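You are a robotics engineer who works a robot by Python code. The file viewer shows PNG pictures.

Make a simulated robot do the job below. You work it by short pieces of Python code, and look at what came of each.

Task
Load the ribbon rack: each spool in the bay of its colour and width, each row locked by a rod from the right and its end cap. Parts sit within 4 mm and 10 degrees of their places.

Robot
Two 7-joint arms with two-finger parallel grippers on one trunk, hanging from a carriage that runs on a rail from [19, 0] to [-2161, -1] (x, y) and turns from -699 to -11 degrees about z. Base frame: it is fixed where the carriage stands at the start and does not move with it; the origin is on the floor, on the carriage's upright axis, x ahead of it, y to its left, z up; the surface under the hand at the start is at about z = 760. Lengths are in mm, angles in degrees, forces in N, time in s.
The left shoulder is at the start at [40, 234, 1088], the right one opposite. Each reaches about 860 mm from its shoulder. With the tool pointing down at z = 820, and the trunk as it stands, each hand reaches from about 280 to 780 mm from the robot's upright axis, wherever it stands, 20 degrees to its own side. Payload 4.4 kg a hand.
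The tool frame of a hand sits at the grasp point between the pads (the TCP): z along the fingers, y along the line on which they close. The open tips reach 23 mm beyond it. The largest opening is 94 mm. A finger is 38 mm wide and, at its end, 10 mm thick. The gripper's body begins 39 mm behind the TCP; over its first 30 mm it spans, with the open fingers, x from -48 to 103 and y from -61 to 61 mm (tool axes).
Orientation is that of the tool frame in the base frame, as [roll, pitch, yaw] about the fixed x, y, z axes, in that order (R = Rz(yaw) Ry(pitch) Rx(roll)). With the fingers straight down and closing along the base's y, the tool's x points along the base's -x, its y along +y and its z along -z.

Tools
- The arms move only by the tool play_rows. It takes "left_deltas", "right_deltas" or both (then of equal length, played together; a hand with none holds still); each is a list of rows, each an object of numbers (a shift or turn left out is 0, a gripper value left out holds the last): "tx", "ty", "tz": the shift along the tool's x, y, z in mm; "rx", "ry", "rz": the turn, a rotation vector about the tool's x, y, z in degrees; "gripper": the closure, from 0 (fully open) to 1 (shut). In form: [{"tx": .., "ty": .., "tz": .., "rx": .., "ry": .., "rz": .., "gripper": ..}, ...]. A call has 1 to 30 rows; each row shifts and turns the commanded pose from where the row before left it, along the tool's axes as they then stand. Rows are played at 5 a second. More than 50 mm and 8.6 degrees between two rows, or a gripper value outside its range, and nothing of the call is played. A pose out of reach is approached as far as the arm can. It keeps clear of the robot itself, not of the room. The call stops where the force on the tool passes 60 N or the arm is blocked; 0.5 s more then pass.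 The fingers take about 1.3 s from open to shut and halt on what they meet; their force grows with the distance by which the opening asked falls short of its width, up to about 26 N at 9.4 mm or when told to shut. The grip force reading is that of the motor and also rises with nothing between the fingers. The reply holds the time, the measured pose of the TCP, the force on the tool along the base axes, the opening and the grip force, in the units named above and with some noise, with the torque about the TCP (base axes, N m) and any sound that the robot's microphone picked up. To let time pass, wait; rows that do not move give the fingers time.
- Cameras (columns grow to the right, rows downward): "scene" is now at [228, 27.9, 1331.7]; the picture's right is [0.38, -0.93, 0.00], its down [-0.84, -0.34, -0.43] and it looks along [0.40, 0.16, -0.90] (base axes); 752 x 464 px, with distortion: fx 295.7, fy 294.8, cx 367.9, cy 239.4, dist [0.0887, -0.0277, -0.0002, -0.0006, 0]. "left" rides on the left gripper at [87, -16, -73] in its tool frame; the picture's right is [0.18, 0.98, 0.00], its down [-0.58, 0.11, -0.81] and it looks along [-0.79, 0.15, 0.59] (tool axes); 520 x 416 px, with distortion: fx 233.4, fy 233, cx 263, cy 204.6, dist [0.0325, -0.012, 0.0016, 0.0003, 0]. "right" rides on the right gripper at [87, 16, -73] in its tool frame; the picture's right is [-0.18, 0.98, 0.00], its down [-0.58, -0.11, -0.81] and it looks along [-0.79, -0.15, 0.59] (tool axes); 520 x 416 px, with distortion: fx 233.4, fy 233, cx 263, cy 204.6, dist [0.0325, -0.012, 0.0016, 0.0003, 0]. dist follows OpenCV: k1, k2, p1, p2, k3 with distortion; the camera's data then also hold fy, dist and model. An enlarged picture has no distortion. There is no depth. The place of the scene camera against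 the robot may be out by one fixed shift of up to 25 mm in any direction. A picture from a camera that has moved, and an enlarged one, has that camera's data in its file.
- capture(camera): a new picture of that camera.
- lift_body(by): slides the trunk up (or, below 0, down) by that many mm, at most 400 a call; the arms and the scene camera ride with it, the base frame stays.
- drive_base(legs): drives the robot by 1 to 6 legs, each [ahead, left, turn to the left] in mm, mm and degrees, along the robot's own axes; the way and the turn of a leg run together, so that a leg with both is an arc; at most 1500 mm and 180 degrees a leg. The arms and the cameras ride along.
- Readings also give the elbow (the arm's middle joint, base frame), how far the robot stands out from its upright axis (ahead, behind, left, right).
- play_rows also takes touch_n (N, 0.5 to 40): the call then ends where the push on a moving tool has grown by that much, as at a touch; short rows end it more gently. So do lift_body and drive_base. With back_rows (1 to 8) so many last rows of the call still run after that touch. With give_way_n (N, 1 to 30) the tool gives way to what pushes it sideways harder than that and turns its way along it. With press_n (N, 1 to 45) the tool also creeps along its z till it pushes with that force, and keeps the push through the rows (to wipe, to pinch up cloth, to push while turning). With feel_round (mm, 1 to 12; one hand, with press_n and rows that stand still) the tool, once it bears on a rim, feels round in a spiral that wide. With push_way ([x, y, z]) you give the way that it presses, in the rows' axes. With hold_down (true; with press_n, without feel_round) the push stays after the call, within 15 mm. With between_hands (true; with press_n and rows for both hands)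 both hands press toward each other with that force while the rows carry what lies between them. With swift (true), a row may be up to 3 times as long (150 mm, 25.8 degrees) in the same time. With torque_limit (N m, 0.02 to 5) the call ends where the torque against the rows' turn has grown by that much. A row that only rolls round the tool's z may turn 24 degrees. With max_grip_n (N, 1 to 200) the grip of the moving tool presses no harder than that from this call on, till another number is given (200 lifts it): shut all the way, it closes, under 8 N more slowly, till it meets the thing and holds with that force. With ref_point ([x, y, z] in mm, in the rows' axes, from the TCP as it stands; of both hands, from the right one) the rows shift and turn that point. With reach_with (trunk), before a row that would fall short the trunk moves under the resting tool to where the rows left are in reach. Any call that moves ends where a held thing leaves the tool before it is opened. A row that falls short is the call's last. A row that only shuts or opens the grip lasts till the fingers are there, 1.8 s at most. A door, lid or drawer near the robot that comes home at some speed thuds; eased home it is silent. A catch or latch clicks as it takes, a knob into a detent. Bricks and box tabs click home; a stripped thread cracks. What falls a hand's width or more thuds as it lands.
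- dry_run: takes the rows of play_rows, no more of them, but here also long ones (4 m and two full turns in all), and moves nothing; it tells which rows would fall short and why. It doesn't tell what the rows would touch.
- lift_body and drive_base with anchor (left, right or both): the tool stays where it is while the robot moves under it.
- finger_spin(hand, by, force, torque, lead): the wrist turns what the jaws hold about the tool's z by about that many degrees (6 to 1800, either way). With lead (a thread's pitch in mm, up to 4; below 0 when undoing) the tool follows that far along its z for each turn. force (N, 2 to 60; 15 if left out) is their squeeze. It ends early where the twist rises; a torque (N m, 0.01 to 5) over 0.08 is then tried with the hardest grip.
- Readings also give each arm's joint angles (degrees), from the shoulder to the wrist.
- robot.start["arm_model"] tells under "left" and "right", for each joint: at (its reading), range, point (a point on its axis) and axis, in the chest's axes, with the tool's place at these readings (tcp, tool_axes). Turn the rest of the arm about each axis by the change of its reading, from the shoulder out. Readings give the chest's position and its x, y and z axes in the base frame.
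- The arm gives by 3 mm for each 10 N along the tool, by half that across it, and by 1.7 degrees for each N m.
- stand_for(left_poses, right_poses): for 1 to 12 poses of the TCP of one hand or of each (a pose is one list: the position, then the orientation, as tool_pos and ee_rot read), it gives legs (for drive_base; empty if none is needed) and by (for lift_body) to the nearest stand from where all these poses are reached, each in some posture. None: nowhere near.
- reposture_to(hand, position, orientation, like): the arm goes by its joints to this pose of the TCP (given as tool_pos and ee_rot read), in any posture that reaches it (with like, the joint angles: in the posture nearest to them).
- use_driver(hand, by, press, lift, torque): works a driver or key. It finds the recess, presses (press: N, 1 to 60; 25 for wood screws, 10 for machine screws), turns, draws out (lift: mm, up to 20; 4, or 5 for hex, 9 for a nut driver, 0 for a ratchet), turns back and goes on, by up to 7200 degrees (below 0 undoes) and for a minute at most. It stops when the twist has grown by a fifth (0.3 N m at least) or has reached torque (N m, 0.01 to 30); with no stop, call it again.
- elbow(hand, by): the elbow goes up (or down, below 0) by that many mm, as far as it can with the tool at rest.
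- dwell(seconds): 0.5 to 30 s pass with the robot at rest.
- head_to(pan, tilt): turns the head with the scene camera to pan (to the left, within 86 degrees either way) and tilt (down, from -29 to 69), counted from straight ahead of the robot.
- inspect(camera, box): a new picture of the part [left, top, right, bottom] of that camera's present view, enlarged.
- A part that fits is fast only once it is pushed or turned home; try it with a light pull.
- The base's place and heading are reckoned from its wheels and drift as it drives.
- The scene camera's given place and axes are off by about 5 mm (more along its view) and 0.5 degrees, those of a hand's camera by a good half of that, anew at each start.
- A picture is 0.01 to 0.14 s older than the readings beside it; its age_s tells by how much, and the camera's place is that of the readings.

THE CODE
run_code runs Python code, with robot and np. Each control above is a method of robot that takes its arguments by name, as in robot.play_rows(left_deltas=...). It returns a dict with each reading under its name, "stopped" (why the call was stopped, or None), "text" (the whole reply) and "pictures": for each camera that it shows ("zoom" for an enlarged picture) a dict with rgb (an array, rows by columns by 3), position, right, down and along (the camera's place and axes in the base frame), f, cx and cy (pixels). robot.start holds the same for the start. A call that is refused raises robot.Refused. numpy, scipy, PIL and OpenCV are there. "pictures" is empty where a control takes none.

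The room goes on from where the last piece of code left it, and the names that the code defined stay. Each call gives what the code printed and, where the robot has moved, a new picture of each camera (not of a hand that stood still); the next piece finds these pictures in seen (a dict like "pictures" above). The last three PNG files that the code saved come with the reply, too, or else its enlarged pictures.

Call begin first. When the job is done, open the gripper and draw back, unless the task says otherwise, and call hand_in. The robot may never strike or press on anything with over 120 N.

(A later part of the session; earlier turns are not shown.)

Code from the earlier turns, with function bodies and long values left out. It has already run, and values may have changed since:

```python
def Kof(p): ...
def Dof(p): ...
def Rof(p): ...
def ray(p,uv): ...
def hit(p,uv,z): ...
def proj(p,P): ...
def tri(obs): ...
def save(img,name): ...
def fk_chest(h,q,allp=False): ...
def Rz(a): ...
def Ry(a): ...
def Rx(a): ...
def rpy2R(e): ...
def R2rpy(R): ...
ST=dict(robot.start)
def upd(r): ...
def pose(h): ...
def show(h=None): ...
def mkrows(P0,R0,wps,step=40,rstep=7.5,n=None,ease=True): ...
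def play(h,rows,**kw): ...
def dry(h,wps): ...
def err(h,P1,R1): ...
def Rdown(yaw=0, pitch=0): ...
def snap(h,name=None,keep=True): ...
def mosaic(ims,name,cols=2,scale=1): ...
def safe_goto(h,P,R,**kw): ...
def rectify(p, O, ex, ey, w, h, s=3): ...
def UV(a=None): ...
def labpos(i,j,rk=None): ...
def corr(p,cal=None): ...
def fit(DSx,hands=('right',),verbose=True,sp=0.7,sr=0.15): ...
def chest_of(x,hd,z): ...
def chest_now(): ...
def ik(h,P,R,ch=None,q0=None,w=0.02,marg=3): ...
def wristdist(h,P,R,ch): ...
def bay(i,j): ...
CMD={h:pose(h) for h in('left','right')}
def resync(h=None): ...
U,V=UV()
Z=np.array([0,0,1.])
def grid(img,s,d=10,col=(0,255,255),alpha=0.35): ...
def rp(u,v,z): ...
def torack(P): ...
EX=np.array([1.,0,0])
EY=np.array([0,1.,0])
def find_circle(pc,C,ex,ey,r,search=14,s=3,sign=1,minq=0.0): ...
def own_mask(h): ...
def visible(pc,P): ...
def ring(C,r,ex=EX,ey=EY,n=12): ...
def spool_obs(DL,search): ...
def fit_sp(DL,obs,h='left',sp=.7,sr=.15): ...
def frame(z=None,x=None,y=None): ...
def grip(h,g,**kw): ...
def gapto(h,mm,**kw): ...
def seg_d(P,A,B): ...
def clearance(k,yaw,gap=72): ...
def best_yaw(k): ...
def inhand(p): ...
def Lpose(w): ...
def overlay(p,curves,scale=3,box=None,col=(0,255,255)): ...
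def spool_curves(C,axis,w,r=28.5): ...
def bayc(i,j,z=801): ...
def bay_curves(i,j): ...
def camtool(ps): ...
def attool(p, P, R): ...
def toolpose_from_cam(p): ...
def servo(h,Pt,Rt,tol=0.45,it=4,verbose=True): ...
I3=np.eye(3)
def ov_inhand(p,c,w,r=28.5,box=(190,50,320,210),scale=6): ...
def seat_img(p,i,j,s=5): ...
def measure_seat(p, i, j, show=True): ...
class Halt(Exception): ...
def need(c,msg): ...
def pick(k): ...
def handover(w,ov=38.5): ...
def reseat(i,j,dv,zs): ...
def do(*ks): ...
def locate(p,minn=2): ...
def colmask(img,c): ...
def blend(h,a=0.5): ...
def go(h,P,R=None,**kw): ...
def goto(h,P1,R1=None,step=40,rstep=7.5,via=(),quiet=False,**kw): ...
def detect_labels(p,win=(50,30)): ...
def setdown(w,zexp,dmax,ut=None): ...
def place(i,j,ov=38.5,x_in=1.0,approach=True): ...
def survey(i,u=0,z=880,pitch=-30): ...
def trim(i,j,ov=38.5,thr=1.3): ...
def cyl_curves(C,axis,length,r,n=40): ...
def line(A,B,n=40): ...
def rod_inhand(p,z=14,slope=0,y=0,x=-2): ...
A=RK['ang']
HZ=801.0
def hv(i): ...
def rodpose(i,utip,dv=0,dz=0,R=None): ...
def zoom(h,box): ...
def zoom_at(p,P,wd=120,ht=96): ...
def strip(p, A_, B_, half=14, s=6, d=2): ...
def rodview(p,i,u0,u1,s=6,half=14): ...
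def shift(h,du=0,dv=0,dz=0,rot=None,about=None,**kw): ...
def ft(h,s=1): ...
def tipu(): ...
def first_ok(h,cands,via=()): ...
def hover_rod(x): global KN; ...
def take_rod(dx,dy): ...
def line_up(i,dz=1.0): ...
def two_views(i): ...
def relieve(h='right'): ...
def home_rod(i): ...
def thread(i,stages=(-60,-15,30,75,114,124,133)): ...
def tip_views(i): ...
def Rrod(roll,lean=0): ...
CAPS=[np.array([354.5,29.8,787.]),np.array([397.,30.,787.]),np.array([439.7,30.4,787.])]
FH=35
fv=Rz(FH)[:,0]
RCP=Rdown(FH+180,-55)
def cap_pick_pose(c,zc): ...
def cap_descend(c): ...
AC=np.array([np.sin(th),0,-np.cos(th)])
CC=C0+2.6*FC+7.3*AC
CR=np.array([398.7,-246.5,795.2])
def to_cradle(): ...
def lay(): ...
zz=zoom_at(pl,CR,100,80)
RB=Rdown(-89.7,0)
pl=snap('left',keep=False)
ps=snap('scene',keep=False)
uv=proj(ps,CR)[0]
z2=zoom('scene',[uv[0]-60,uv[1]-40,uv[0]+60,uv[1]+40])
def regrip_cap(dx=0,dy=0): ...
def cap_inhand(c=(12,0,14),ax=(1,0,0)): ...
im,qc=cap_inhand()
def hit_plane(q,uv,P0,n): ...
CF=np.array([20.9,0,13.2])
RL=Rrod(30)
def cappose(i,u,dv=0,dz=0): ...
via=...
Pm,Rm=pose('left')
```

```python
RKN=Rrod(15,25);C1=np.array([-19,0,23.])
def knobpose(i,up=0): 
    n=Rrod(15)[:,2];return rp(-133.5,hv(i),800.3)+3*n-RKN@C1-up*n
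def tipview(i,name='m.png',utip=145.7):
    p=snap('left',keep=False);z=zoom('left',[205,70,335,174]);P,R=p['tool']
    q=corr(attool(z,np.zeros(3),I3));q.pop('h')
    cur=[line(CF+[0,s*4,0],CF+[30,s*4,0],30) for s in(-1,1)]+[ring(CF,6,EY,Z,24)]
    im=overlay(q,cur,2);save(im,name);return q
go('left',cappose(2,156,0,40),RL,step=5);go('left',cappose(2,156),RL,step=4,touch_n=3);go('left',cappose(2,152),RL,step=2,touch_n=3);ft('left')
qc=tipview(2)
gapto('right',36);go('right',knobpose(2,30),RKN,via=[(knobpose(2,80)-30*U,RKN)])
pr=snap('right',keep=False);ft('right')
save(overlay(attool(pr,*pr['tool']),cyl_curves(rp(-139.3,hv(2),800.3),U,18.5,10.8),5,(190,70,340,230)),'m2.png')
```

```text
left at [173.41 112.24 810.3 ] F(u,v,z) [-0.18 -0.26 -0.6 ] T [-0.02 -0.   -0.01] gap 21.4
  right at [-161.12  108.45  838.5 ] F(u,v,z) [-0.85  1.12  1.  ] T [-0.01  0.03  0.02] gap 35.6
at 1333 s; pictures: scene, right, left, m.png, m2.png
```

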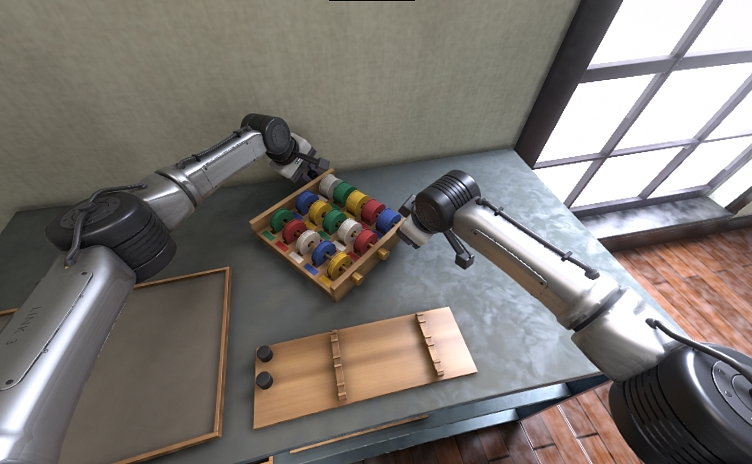

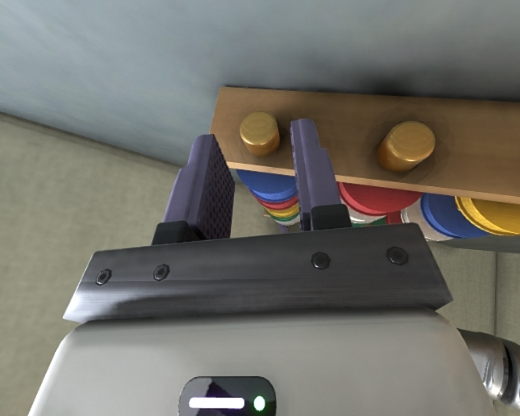

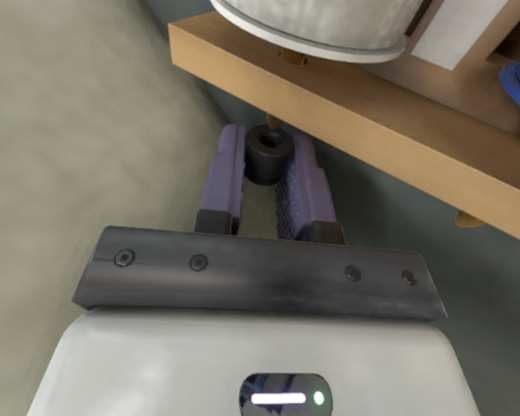

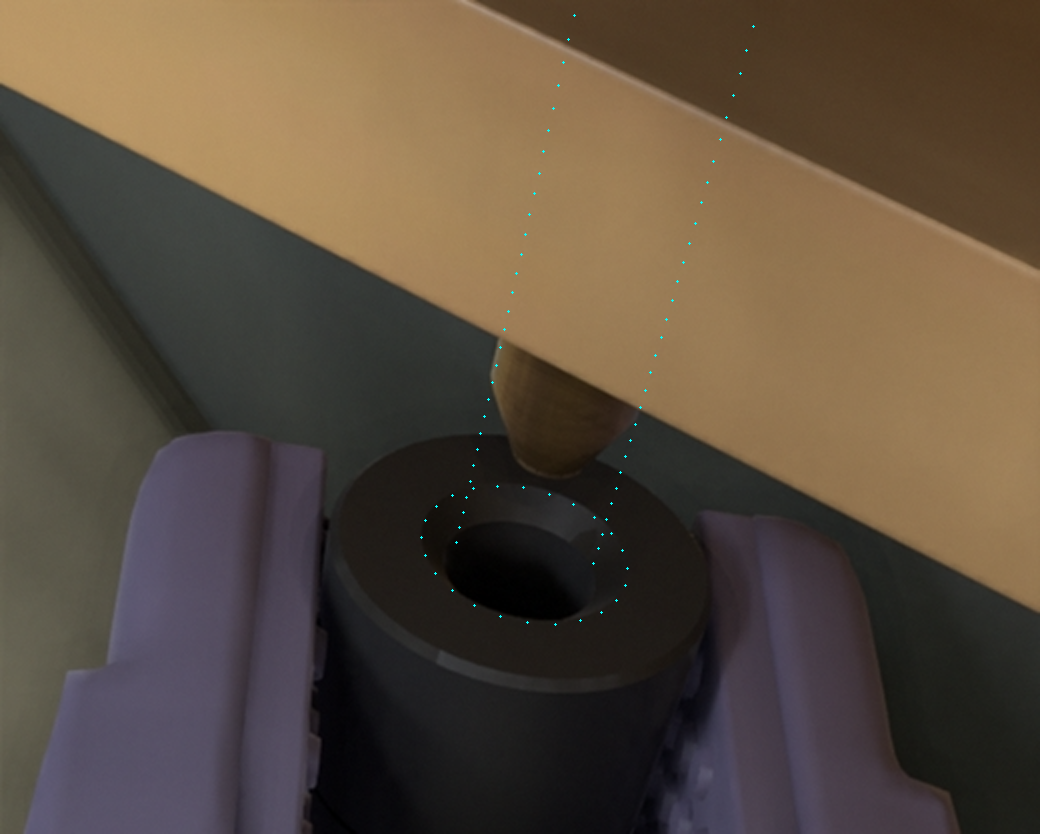

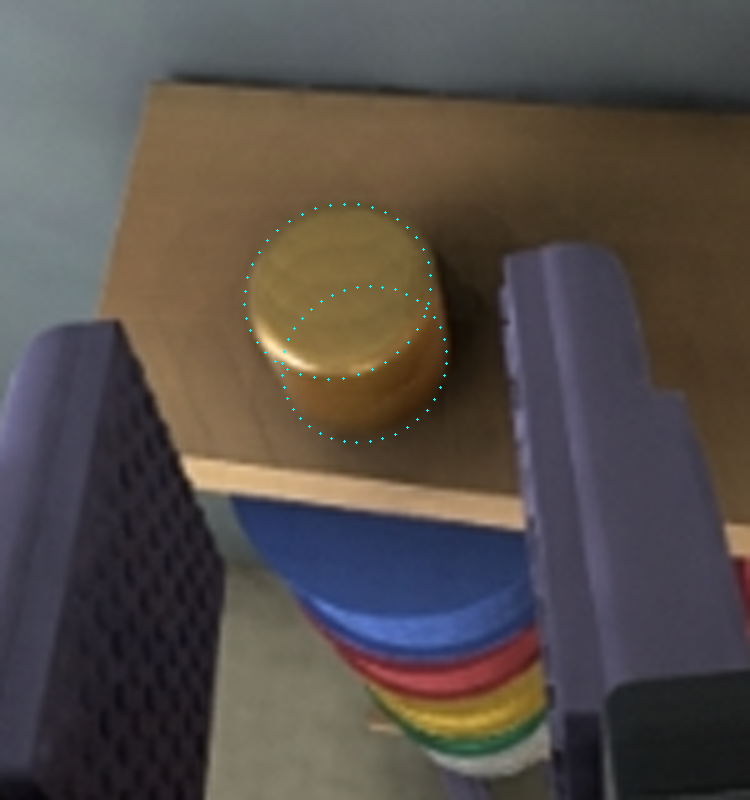

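```python
print('tip in tool, for gaps 5..8:',[hit_plane(qc,np.array([[552,455]])/2,CF+[g,0,0],EX)[0]-CF for g in(5,6.5,8)])
def hold_knob(i):
    go('right',knobpose(i),RKN,step=3,touch_n=4)
    grip('right',1,max_grip_n=200);need(19.5<ST['right_finger_gap']<23,'knob gap');relieve('right')
    r=shift('right',du=4,step=.5,touch_n=4);print(r['stopped'] is not None);ft('right')
hold_knob(2);qc=tipview(2)
```

```text
tip in tool, for gaps 5..8: [array([5.  , 0.54, 2.29]), array([6.5 , 0.14, 0.11]), array([ 8.  , -0.27, -2.08])]
  right at [-159.78  116.61  810.7 ] F(u,v,z) [ 0.16 -0.88 -0.5 ] T [ 0.01  0.01 -0.01] gap 21.0
True
  right at [-159.78  116.61  810.7 ] F(u,v,z) [-2.15 -1.63  0.4 ] T [0.02 0.02 0.06] gap 21.0
at 1340 s; pictures: scene, right, m.png
```

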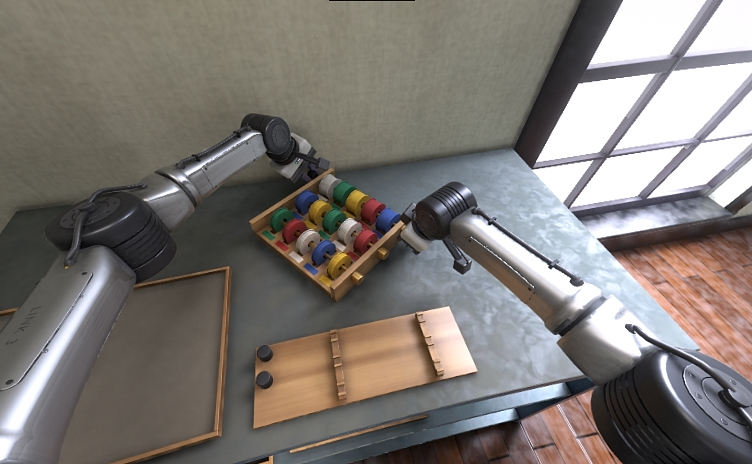

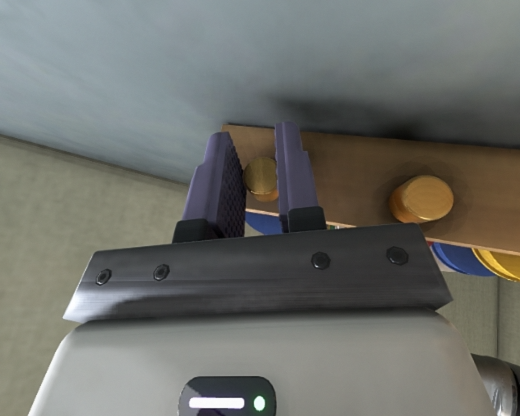

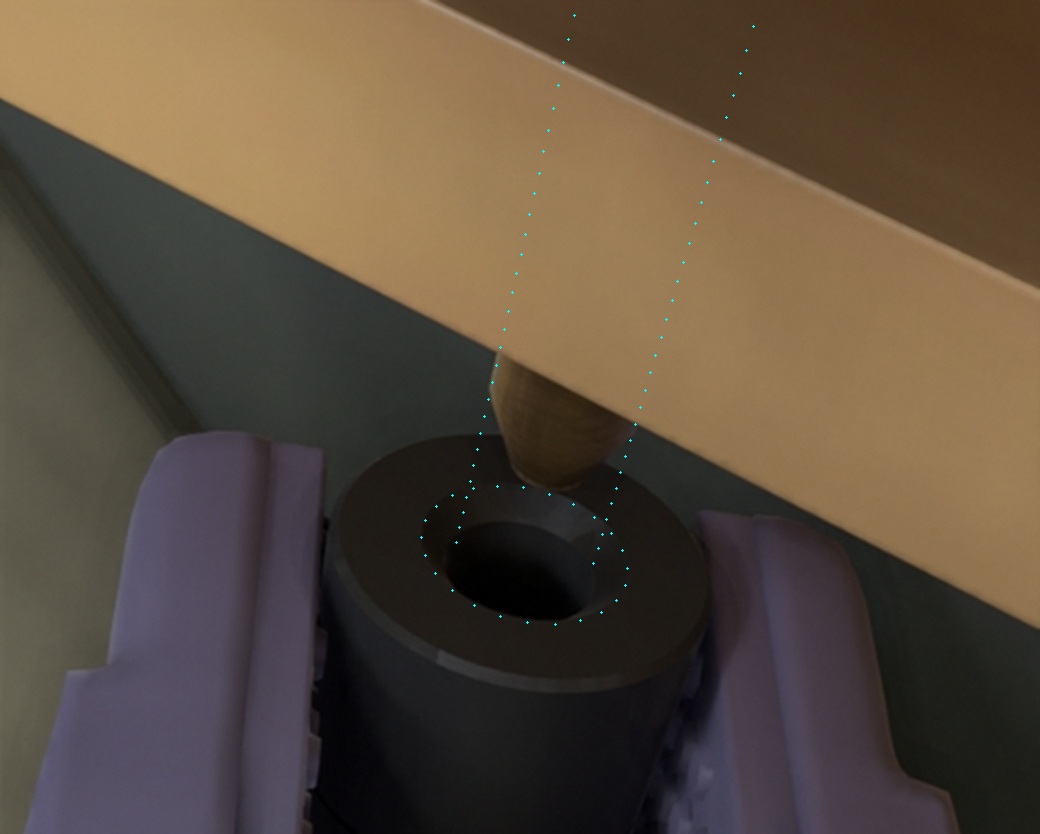

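```python
def capu(): Pm,Rm=pose('left');return torack(Pm+Rm@CF)[0]
def both():
    r=upd(robot.dwell(seconds=1));B=np.array([U,V,Z]);FL=B@np.array(r['left_force']);FR=B@np.array(r['right_force'])
    print('  cap face u %.1f'%capu(),'L',FL,'R',FR,'Ru %.1f'%torack(pose('right')[0])[0],'TL',B@np.array(r['left_ft_torque']));return FL,FR
def extra(r):
    t=[l for l in r['text'].splitlines() if any(w in l for w in('sound','click','snap','thud','heard','stopped'))]
    if t:print('  ',t)
for du in(-7,-4,-4,-4):
    r=shift('left',du=du,step=.8,touch_n=5);extra(r);FL,FR=both()
    if r['stopped']:break
qc=tipview(2)
```

```text
cap face u 145.5 L [ 0.38 -0.34 -0.9 ] R [-1.75 -1.33  0.5 ] Ru -159.7 TL [0.03 0.01 0.01]
  cap face u 141.2 L [-0.02 -0.64  0.  ] R [-2.17 -1.77 -0.5 ] Ru -159.7 TL [0.02 0.04 0.02]
  cap face u 137.4 L [ 1.   0.5 -1. ] R [-2.15 -1.13 -0.2 ] Ru -159.7 TL [-0.01  0.02  0.  ]
   ['heard: snap']
  cap face u 131.0 L [-1.54  0.21 -0.4 ] R [-0.86 -1.02  1.1 ] Ru -159.7 TL [ 0.02  0.06 -0.13]
at 1351 s; pictures: scene, left, m.png
```

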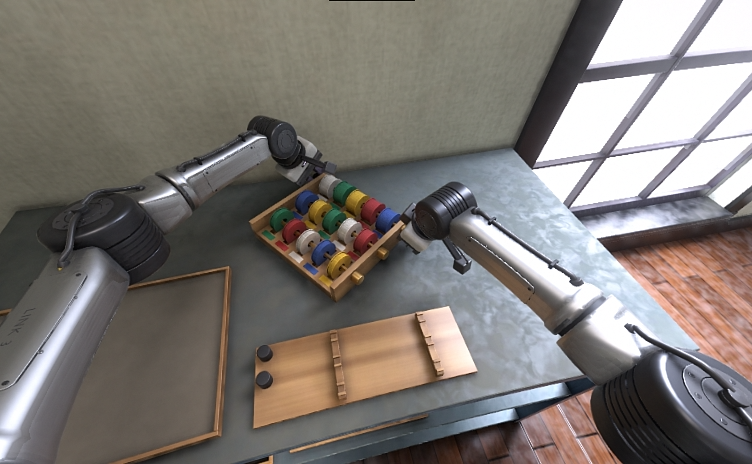

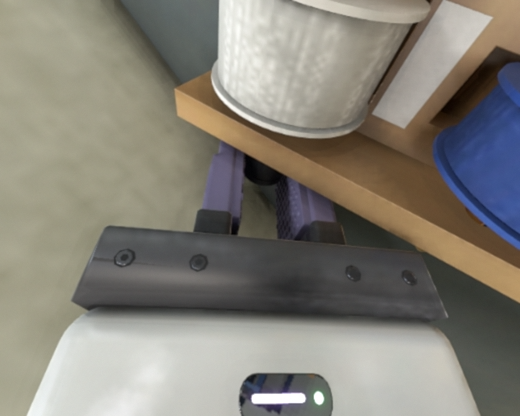

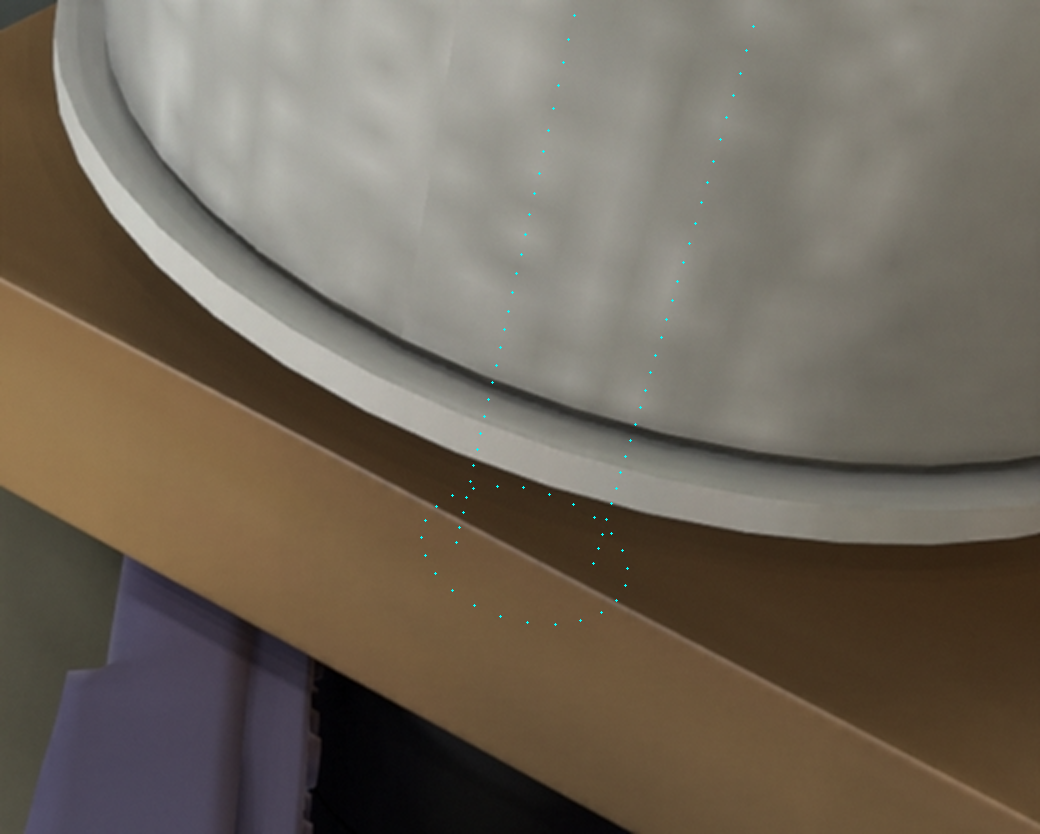

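```python
def finish_cap():
    r=shift('left',du=-6,step=.6,touch_n=9);extra(r);FL,FR=both()
    shift('left',du=np.clip(FL[0]/2.2,0,4));both()
    gapto('left',34);shift('left',du=2)
    u0=torack(pose('right')[0])[0]
    r=shift('right',du=-5,step=.6,touch_n=6);extra(r);F,T=ft('right');print('  pull moved %.1f'%(torack(pose('right')[0])[0]-u0))
    return F
F=finish_cap()
```

```text
cap face u 130.9 L [ 7.28  0.99 -0.6 ] R [-6.35 -3.05  1.3 ] Ru -160.4 TL [ 0.02  0.09 -0.01]
  cap face u 131.1 L [ 3.    0.01 -0.7 ] R [-3.67 -1.78  1.4 ] Ru -160.3 TL [-0.01  0.1  -0.04]
  right at [-161.45  115.85  810.3 ] F(u,v,z) [ 6.22 -0.93 -0.3 ] T [ 0.05 -0.06  0.01] gap 21.0
  pull moved -1.8
at 1360 s; pictures: scene, left
```

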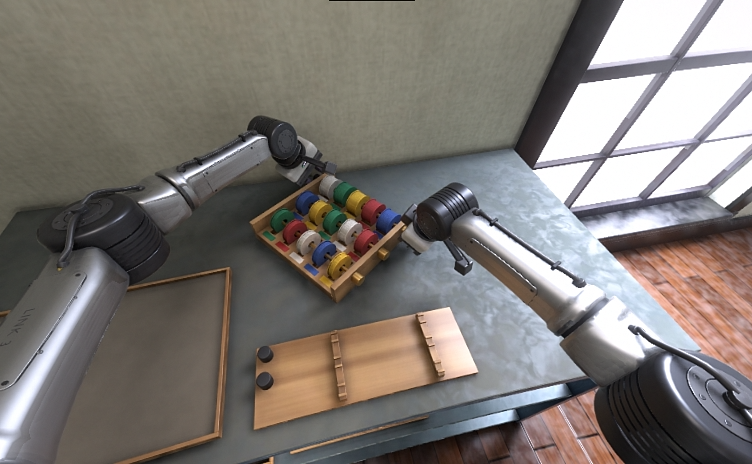

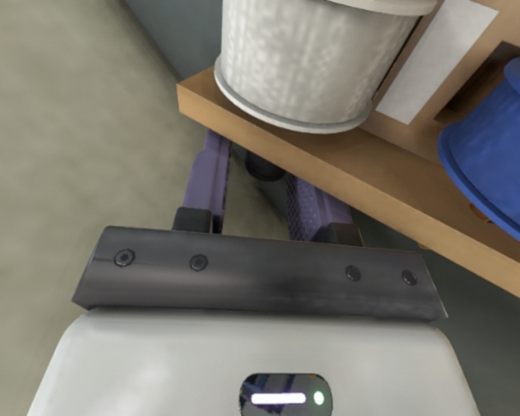

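```python
def leave(i):
    r=shift('right',du=6,step=.6);F,T=ft('right')
    if F[0]<-2.5: shift('right',du=(F[0]+1)/2.2);ft('right')
    gapto('right',36);P,R=CMD['right'];n=Rrod(15)[:,2];go('right',P-45*n-4*U,R,step=6)
    P,R=CMD['left'];go('left',P-55*R[:,2]+3*U,R,step=6)
    go('left',rp(135,hv(i)-75,880),Rdown(A-90,0),via=[(rp(150,hv(i)-70,885),Rrod(20))])
    p=snap('left',keep=False);zz=zoom_at(p,rp(135,hv(i),HZ),100,80);save(rodview(zz,i,110,170,14,16),'m2.png')
    go('left',[620,170,920],Rdown(-40,0),via=[(rp(135,hv(i)-85,915),Rdown(A-90,0))])
def hover_cap(k):
    gapto('right',34);Ph=cap_pick_pose(CAPS[k],768+26);P,R=CMD['right']
    via=[(np.array([P[0],P[1],890.]),R),(np.array([420,-200,900.]),Rdown(110,10)),(np.array([380,-50,880.]),Rdown(190,-35)),(Ph+[0,0,30],RCP)]
    go('right',Ph,RCP,via=via,step=30);show('right')
    p=snap('right',keep=False);q=corr(attool(p,*p['tool']))
    save(grid(rectify(q,CAPS[k],Rz(FH-90)[:,0],-fv,70,70,10),10),'m.png')
leave(2);hover_cap(1)
```

```text
right at [-159.18  117.32  810.1 ] F(u,v,z) [-4.85 -2.54 -0.3 ] T [0.04 0.02 0.05] gap 21.0
  right at [-159.24  117.4   810.1 ] F(u,v,z) [-2.17 -2.27  1.8 ] T [-0.01  0.    0.06] gap 21.0
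  up = 0.69 V + 0.72 Z
right [385.4  22.7 819.3] [179.7 -55.3  35.4] F [ 0.2 -0.6 -0.1] gap 34.4 gf 0.0 q [  83.   -7. -105.  117.   23.  -55. -104.]
at 1384 s; pictures: scene, right, left, m2.png, m.png
```

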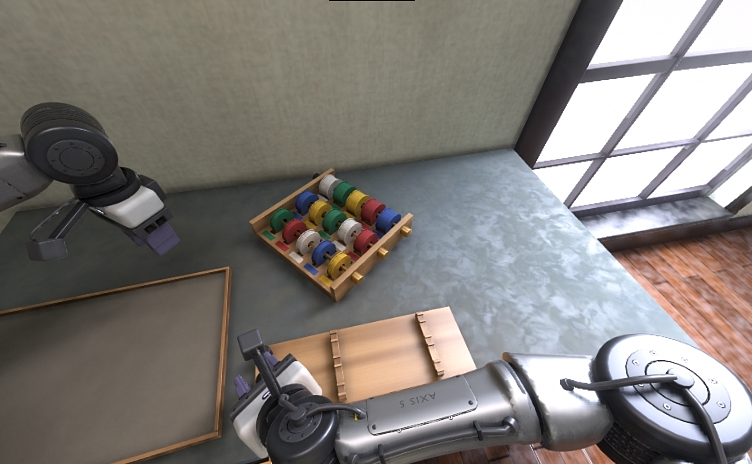

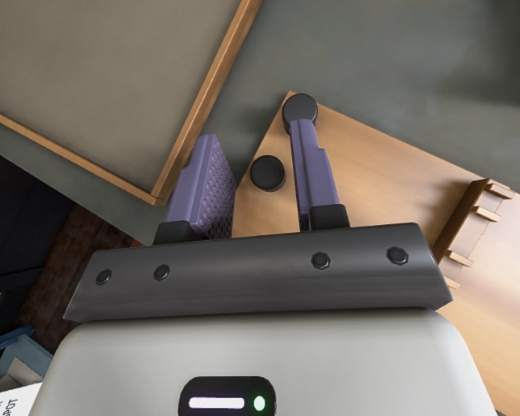

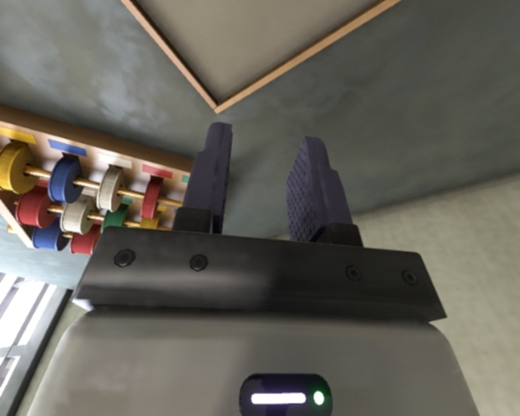

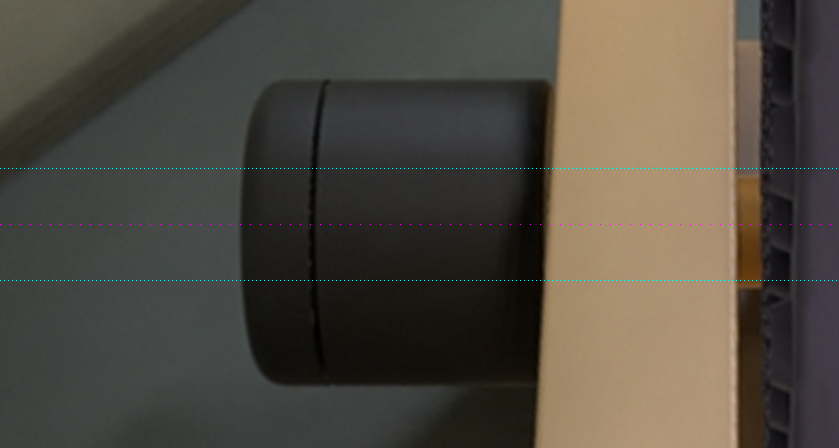

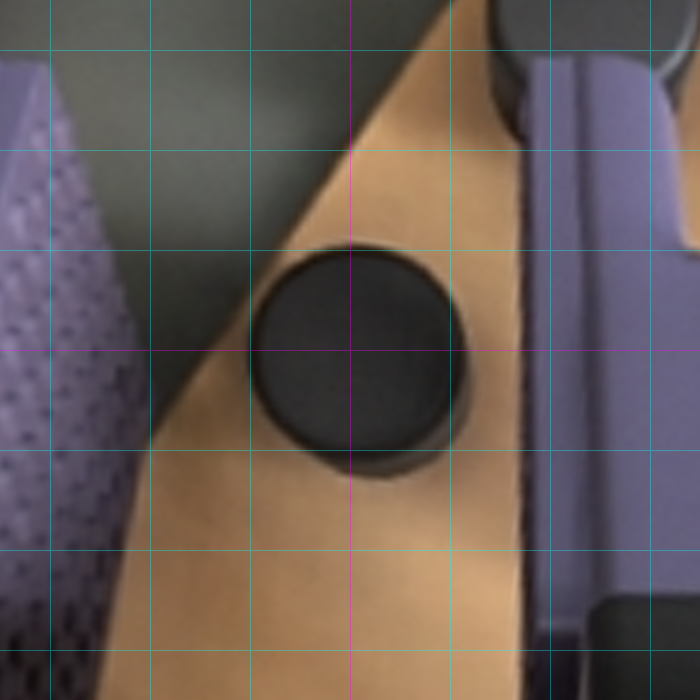

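```python
def cap_to_left(k,dr,df):
    cap_descend(CAPS[k]+dr*Rz(FH-90)[:,0]+df*fv)
    p=snap('right',keep=False);save(overlay(attool(p,np.zeros(3),I3),cyl_curves(CC,AC,20,11),5,(210,110,320,230)),'m0.png')
    to_cradle();lay();gapto('left',36)
    go('left',[399,-258,838],RB,via=[(np.array([480,-80,900.]),Rdown(-70,0)),(np.array([399,-258,870.]),RB)]);pl=snap('left',keep=False);show('left')
    save(overlay(attool(pl,*pl['tool']),cyl_curves(CR,EY,20,11),6,(200,80,330,210)),'m.png')
try: cap_to_left(1,.8,-.1)
except Halt as e:print('HALT',e)
```

```text
shift [ 1.15 -0.92  0.  ]
True corner z 768.1302020332184
right [387.5  22.2 796.8] [179.7 -55.3  35.3] F [ 0.  -0.8 -0.2] gap 21.4 gf 14.5 q [  81.   -7. -108.  116.   20.  -54. -103.]
right [387.3  20.6 866.8] [179.8 -55.2  35.3] F [-0.2  0.   0.3] gap 21.4 gf 14.1 q [  89.   -7. -101.  120.   30.  -56. -104.]
True cap centre [ 398.43 -246.38  797.81] [-0.2, -0.1, 0.3]
left [ 400.2 -257.9  837.9] [-179.8    0.1   90.2] F [ 0.   1.  -0.1] gap 36.1 gf 0.0 q [ 85.  22. -88. 106.  85. -91.  32.]
at 1411 s; pictures: scene, right, left, m0.png, m.png
```

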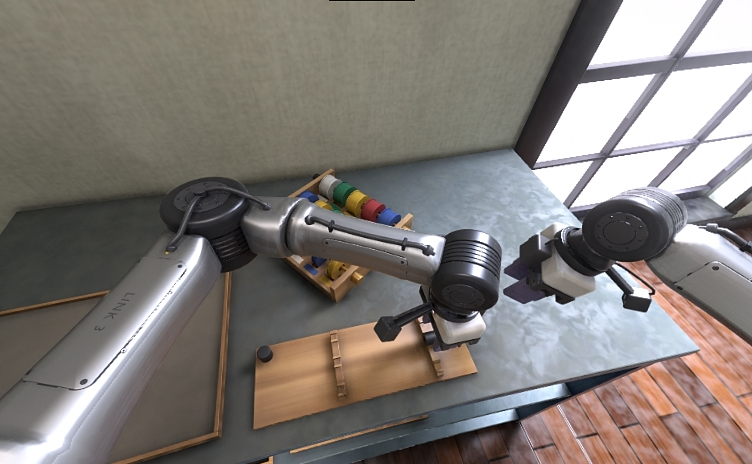

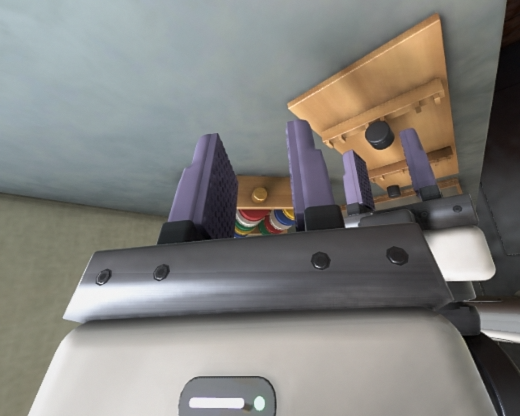

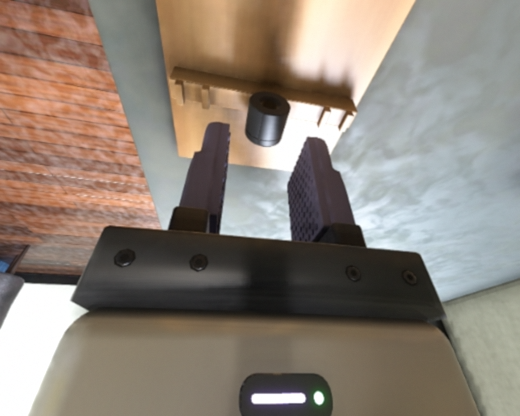

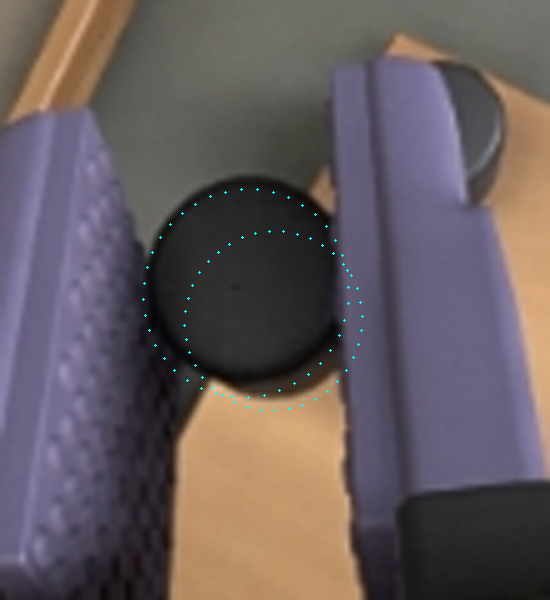

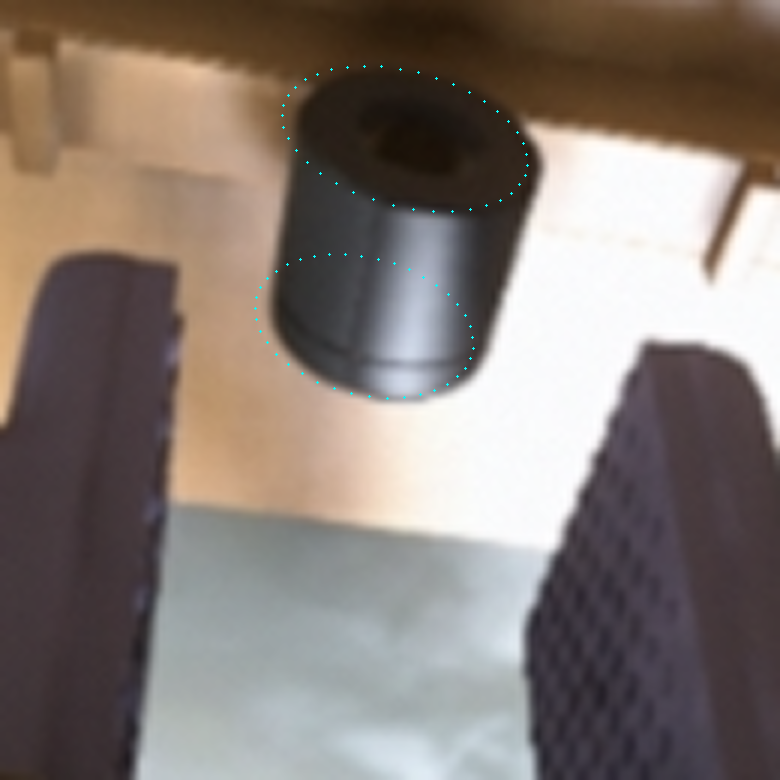

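```python
def to_tip(i):
    via=[(np.array([520,-100,900.]),Rdown(-25,0)),(np.array([650,20,900.]),Rrod(20)),(cappose(i,165,-25,70),RL)]
    go('left',cappose(i,160,0,40),RL,via=via,step=25)
    go('left',cappose(i,156),RL,step=4,touch_n=3);go('left',cappose(i,152),RL,step=2,touch_n=3);ft('left')
    gapto('right',36);go('right',knobpose(i,30),RKN,via=[(knobpose(i,80)-30*U,RKN)])
    pr=snap('right',keep=False)
    save(overlay(attool(pr,*pr['tool']),cyl_curves(rp(-139.3,hv(i),800.3),U,18.5,10.8),4,(190,70,340,230)),'m2.png')
    return tipview(i)
try:
    regrip_cap(-.2,-1.5);im,qc=cap_inhand(CF-[10,0,0]);save(im[200:,150:900],'m0.png');qc=to_tip(1)
except Halt as e:print('HALT',e)
```

```text
left [ 399.4 -259.6  809.1] [-179.8    0.    90.2] F [0.1 0.8 0.3] gap 21.2 gf 26.0 q [ 83.  22. -90. 106.  83. -89.  31.]
  left at [172.65  31.89 811.3 ] F(u,v,z) [-0.49 -1.5   0.6 ] T [ 0.    0.01 -0.02] gap 21.1
at 1432 s; pictures: scene, right, left, m0.png, m2.png, m.png
```

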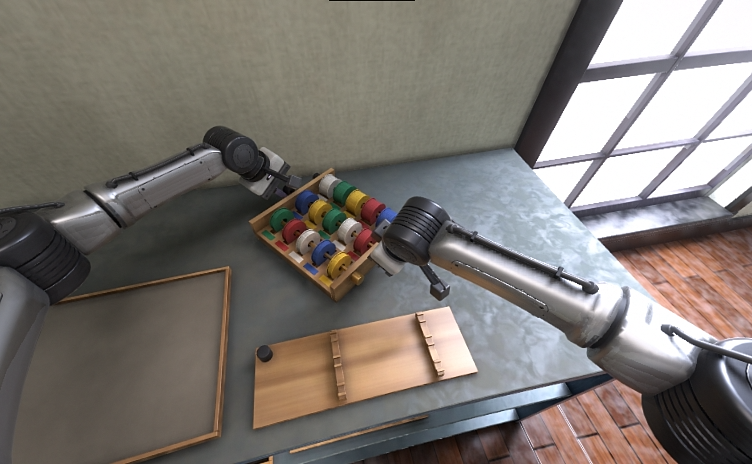

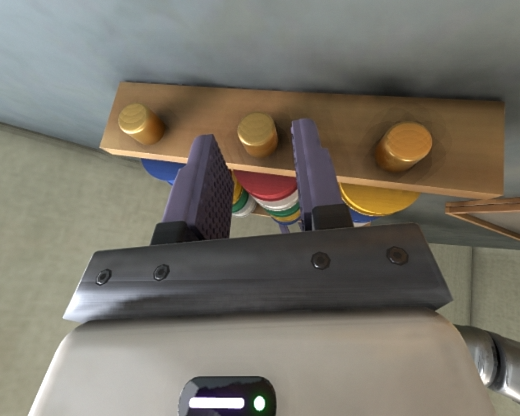

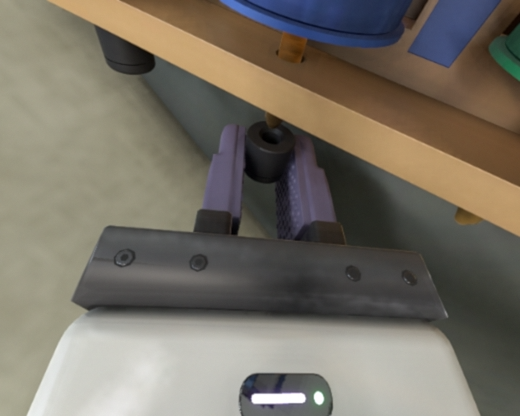

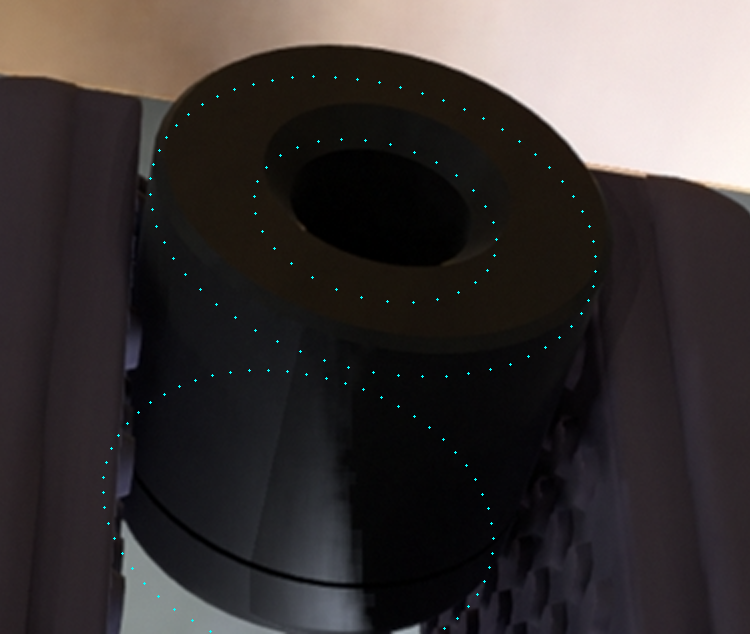

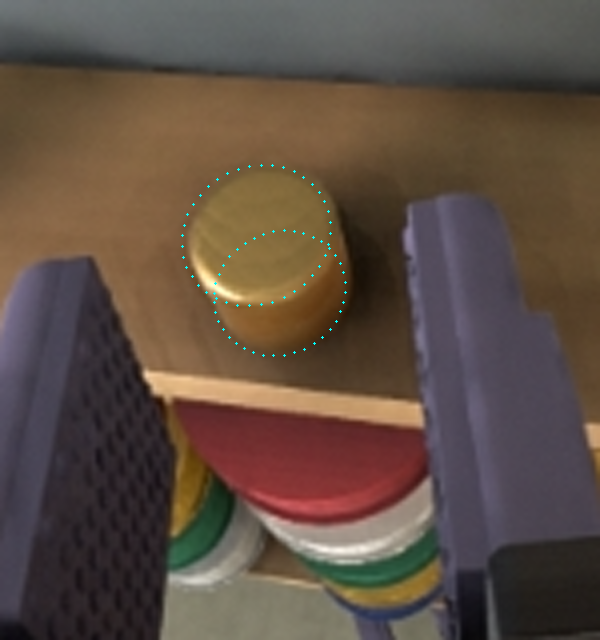

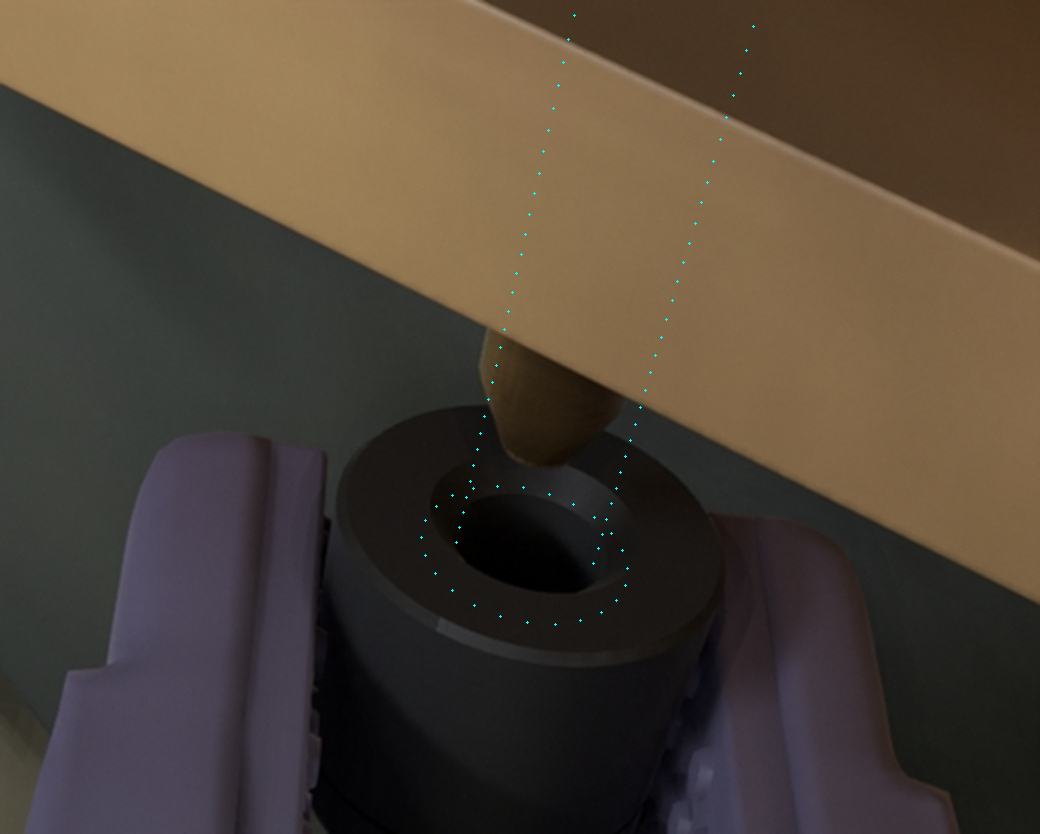

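```python
def tshift(h,t):
    P,R=CMD[h];goto(h,P+R@np.array(t,float),R,quiet=True)
def slide_cap():
    for n in range(8):
        r=shift('left',du=-3.5,step=.7,touch_n=6);extra(r);FL,FR=both()
        if 'snap' in r['text']:return True
        if r['stopped']:return False
        if np.hypot(FL[1],FL[2])>2: shift('left',dv=np.clip(FL[1]*.25,-.8,.8),dz=np.clip(FL[2]*.25,-.8,.8))
        if capu()<131.5:return False
try:
    CF=np.array([23,0.1,13.2]);tshift('left',[0,-.7,.9]);hold_knob(1);qc=tipview(1)
    ok=slide_cap();print(ok)
    if ok: F=finish_cap()
except Halt as e:print('HALT',e)
```

```text
right at [-159.67   34.79  810.6 ] F(u,v,z) [0.32 0.24 0.6 ] T [0.02 0.03 0.02] gap 20.6
True
  right at [-159.61   34.71  810.7 ] F(u,v,z) [-0.66 -0.12  0.4 ] T [-0.   -0.01  0.03] gap 20.6
  cap face u 146.6 L [ 0.1  0.2 -0.5] R [-0.76  0.18 -0.2 ] Ru -159.5 TL [-0.02 -0.02 -0.02]
  cap face u 144.7 L [ 0.94 -0.42  0.2 ] R [-0.78  0.54  0.1 ] Ru -159.5 TL [0.02 0.04 0.02]
  cap face u 138.8 L [-0.22 -0.04  0.5 ] R [0.68 0.26 0.2 ] Ru -159.6 TL [ 0.    0.   -0.01]
  cap face u 135.2 L [ 0.2 -0.1  0.2] R [-0.6 -0.2 -0.4] Ru -159.6 TL [0.   0.   0.02]
  cap face u 131.7 L [ 0.02  0.14 -0.2 ] R [ 0.18 -0.24 -0.5 ] Ru -159.6 TL [-0.   -0.01 -0.01]
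   ['heard: snap']
  cap face u 131.0 L [ 4.5   0.02 -1.1 ] R [-3.48 -0.38  0.9 ] Ru -161.2 TL [-0.    0.04  0.04]
True
   ["stopped in row 11 (left hand): the force on the tool changed by as much as was asked; the commanded pose now lies on the row's line, as far along as the tool got"]
  cap face u 130.8 L [-0.74 -0.18 -0.8 ] R [3.82 0.26 0.7 ] Ru -161.3 TL [0.03 0.05 0.03]
  cap face u 130.7 L [-1.16 -0.13 -1.  ] R [4.5  0.52 0.  ] Ru -161.3 TL [0.06 0.07 0.05]
   ['heard: pop']
  right at [-165.89   35.22  810.6 ] F(u,v,z) [1.  0.  2.3] T [0.   0.   0.04] gap 20.6
  pull moved -4.6
at 1464 s; pictures: scene, right, left, m.png
```

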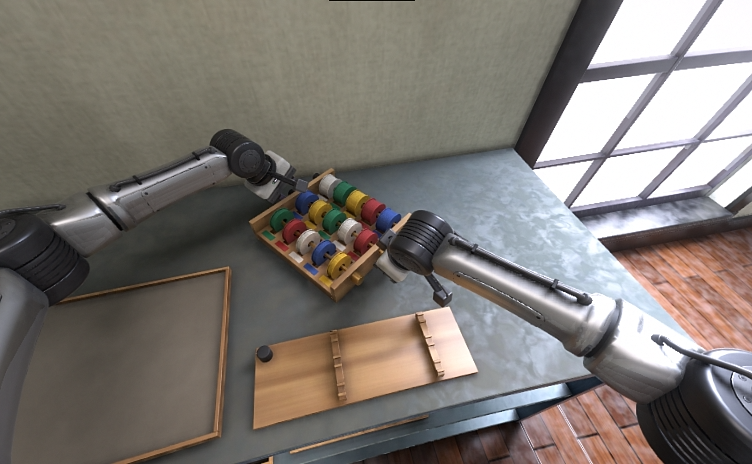

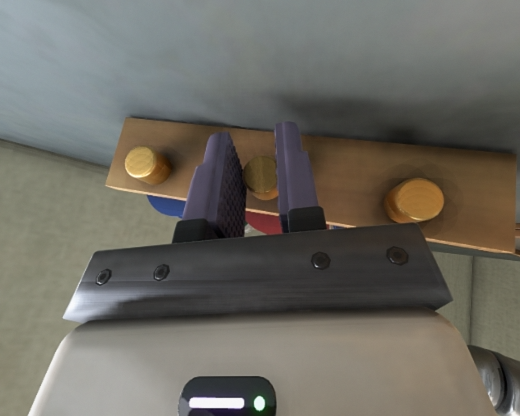

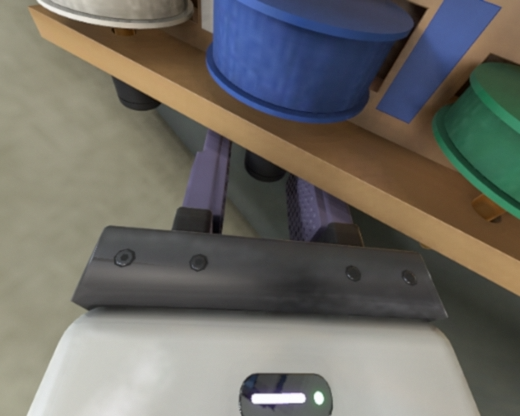

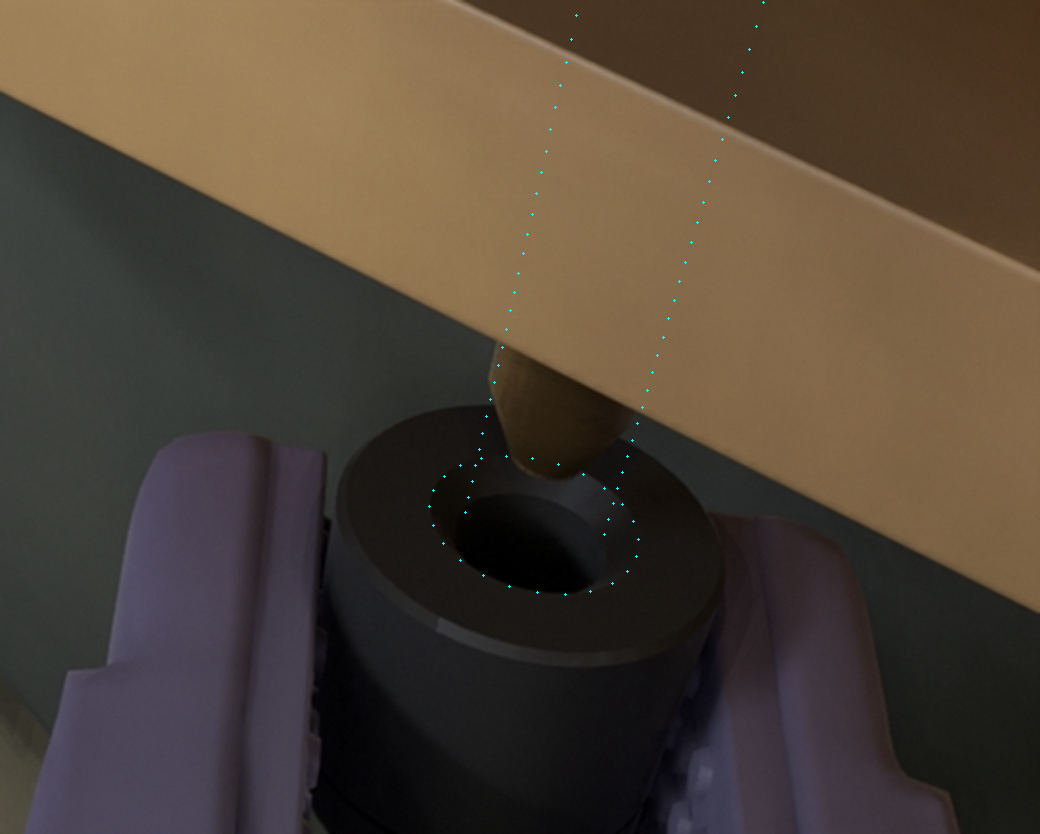

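```python
p=snap('left',keep=False);z=zoom('left',[205,110,335,214]);save(z['rgb'],'z.png')
shift('left',du=-1.5);grip('left',1,max_grip_n=200);print(ST['left_finger_gap']);both()
for n in range(5):
    r=shift('right',du=2,step=.5);extra(r);FL,FR=both()
    if 'snap' in r['text'] or FR[0]<-6:break
p=snap('left',keep=False);z=zoom('left',[205,110,335,214]);save(z['rgb'],'z2.png')
```

```text
20.7
  cap face u 128.9 L [0.3 0.6 0.3] R [1.4  0.31 2.2 ] Ru -166.1 TL [-0.    0.02 -0.02]
  cap face u 128.9 L [-0.4 -0.8  0.3] R [ 1.11 -1.3  -0.4 ] Ru -163.7 TL [-0.01 -0.02  0.02]
  cap face u 128.9 L [ 0.04  0.28 -0.6 ] R [-0.9 -0.3 -0.2] Ru -162.6 TL [0.04 0.05 0.  ]
   ['heard: snap']
  cap face u 128.8 L [ 1.8  -0.39  0.7 ] R [-2.83 -2.89 -0.4 ] Ru -160.5 TL [ 0.03 -0.04  0.13]
at 1474 s; pictures: scene, right, left, z.png, z2.png
```

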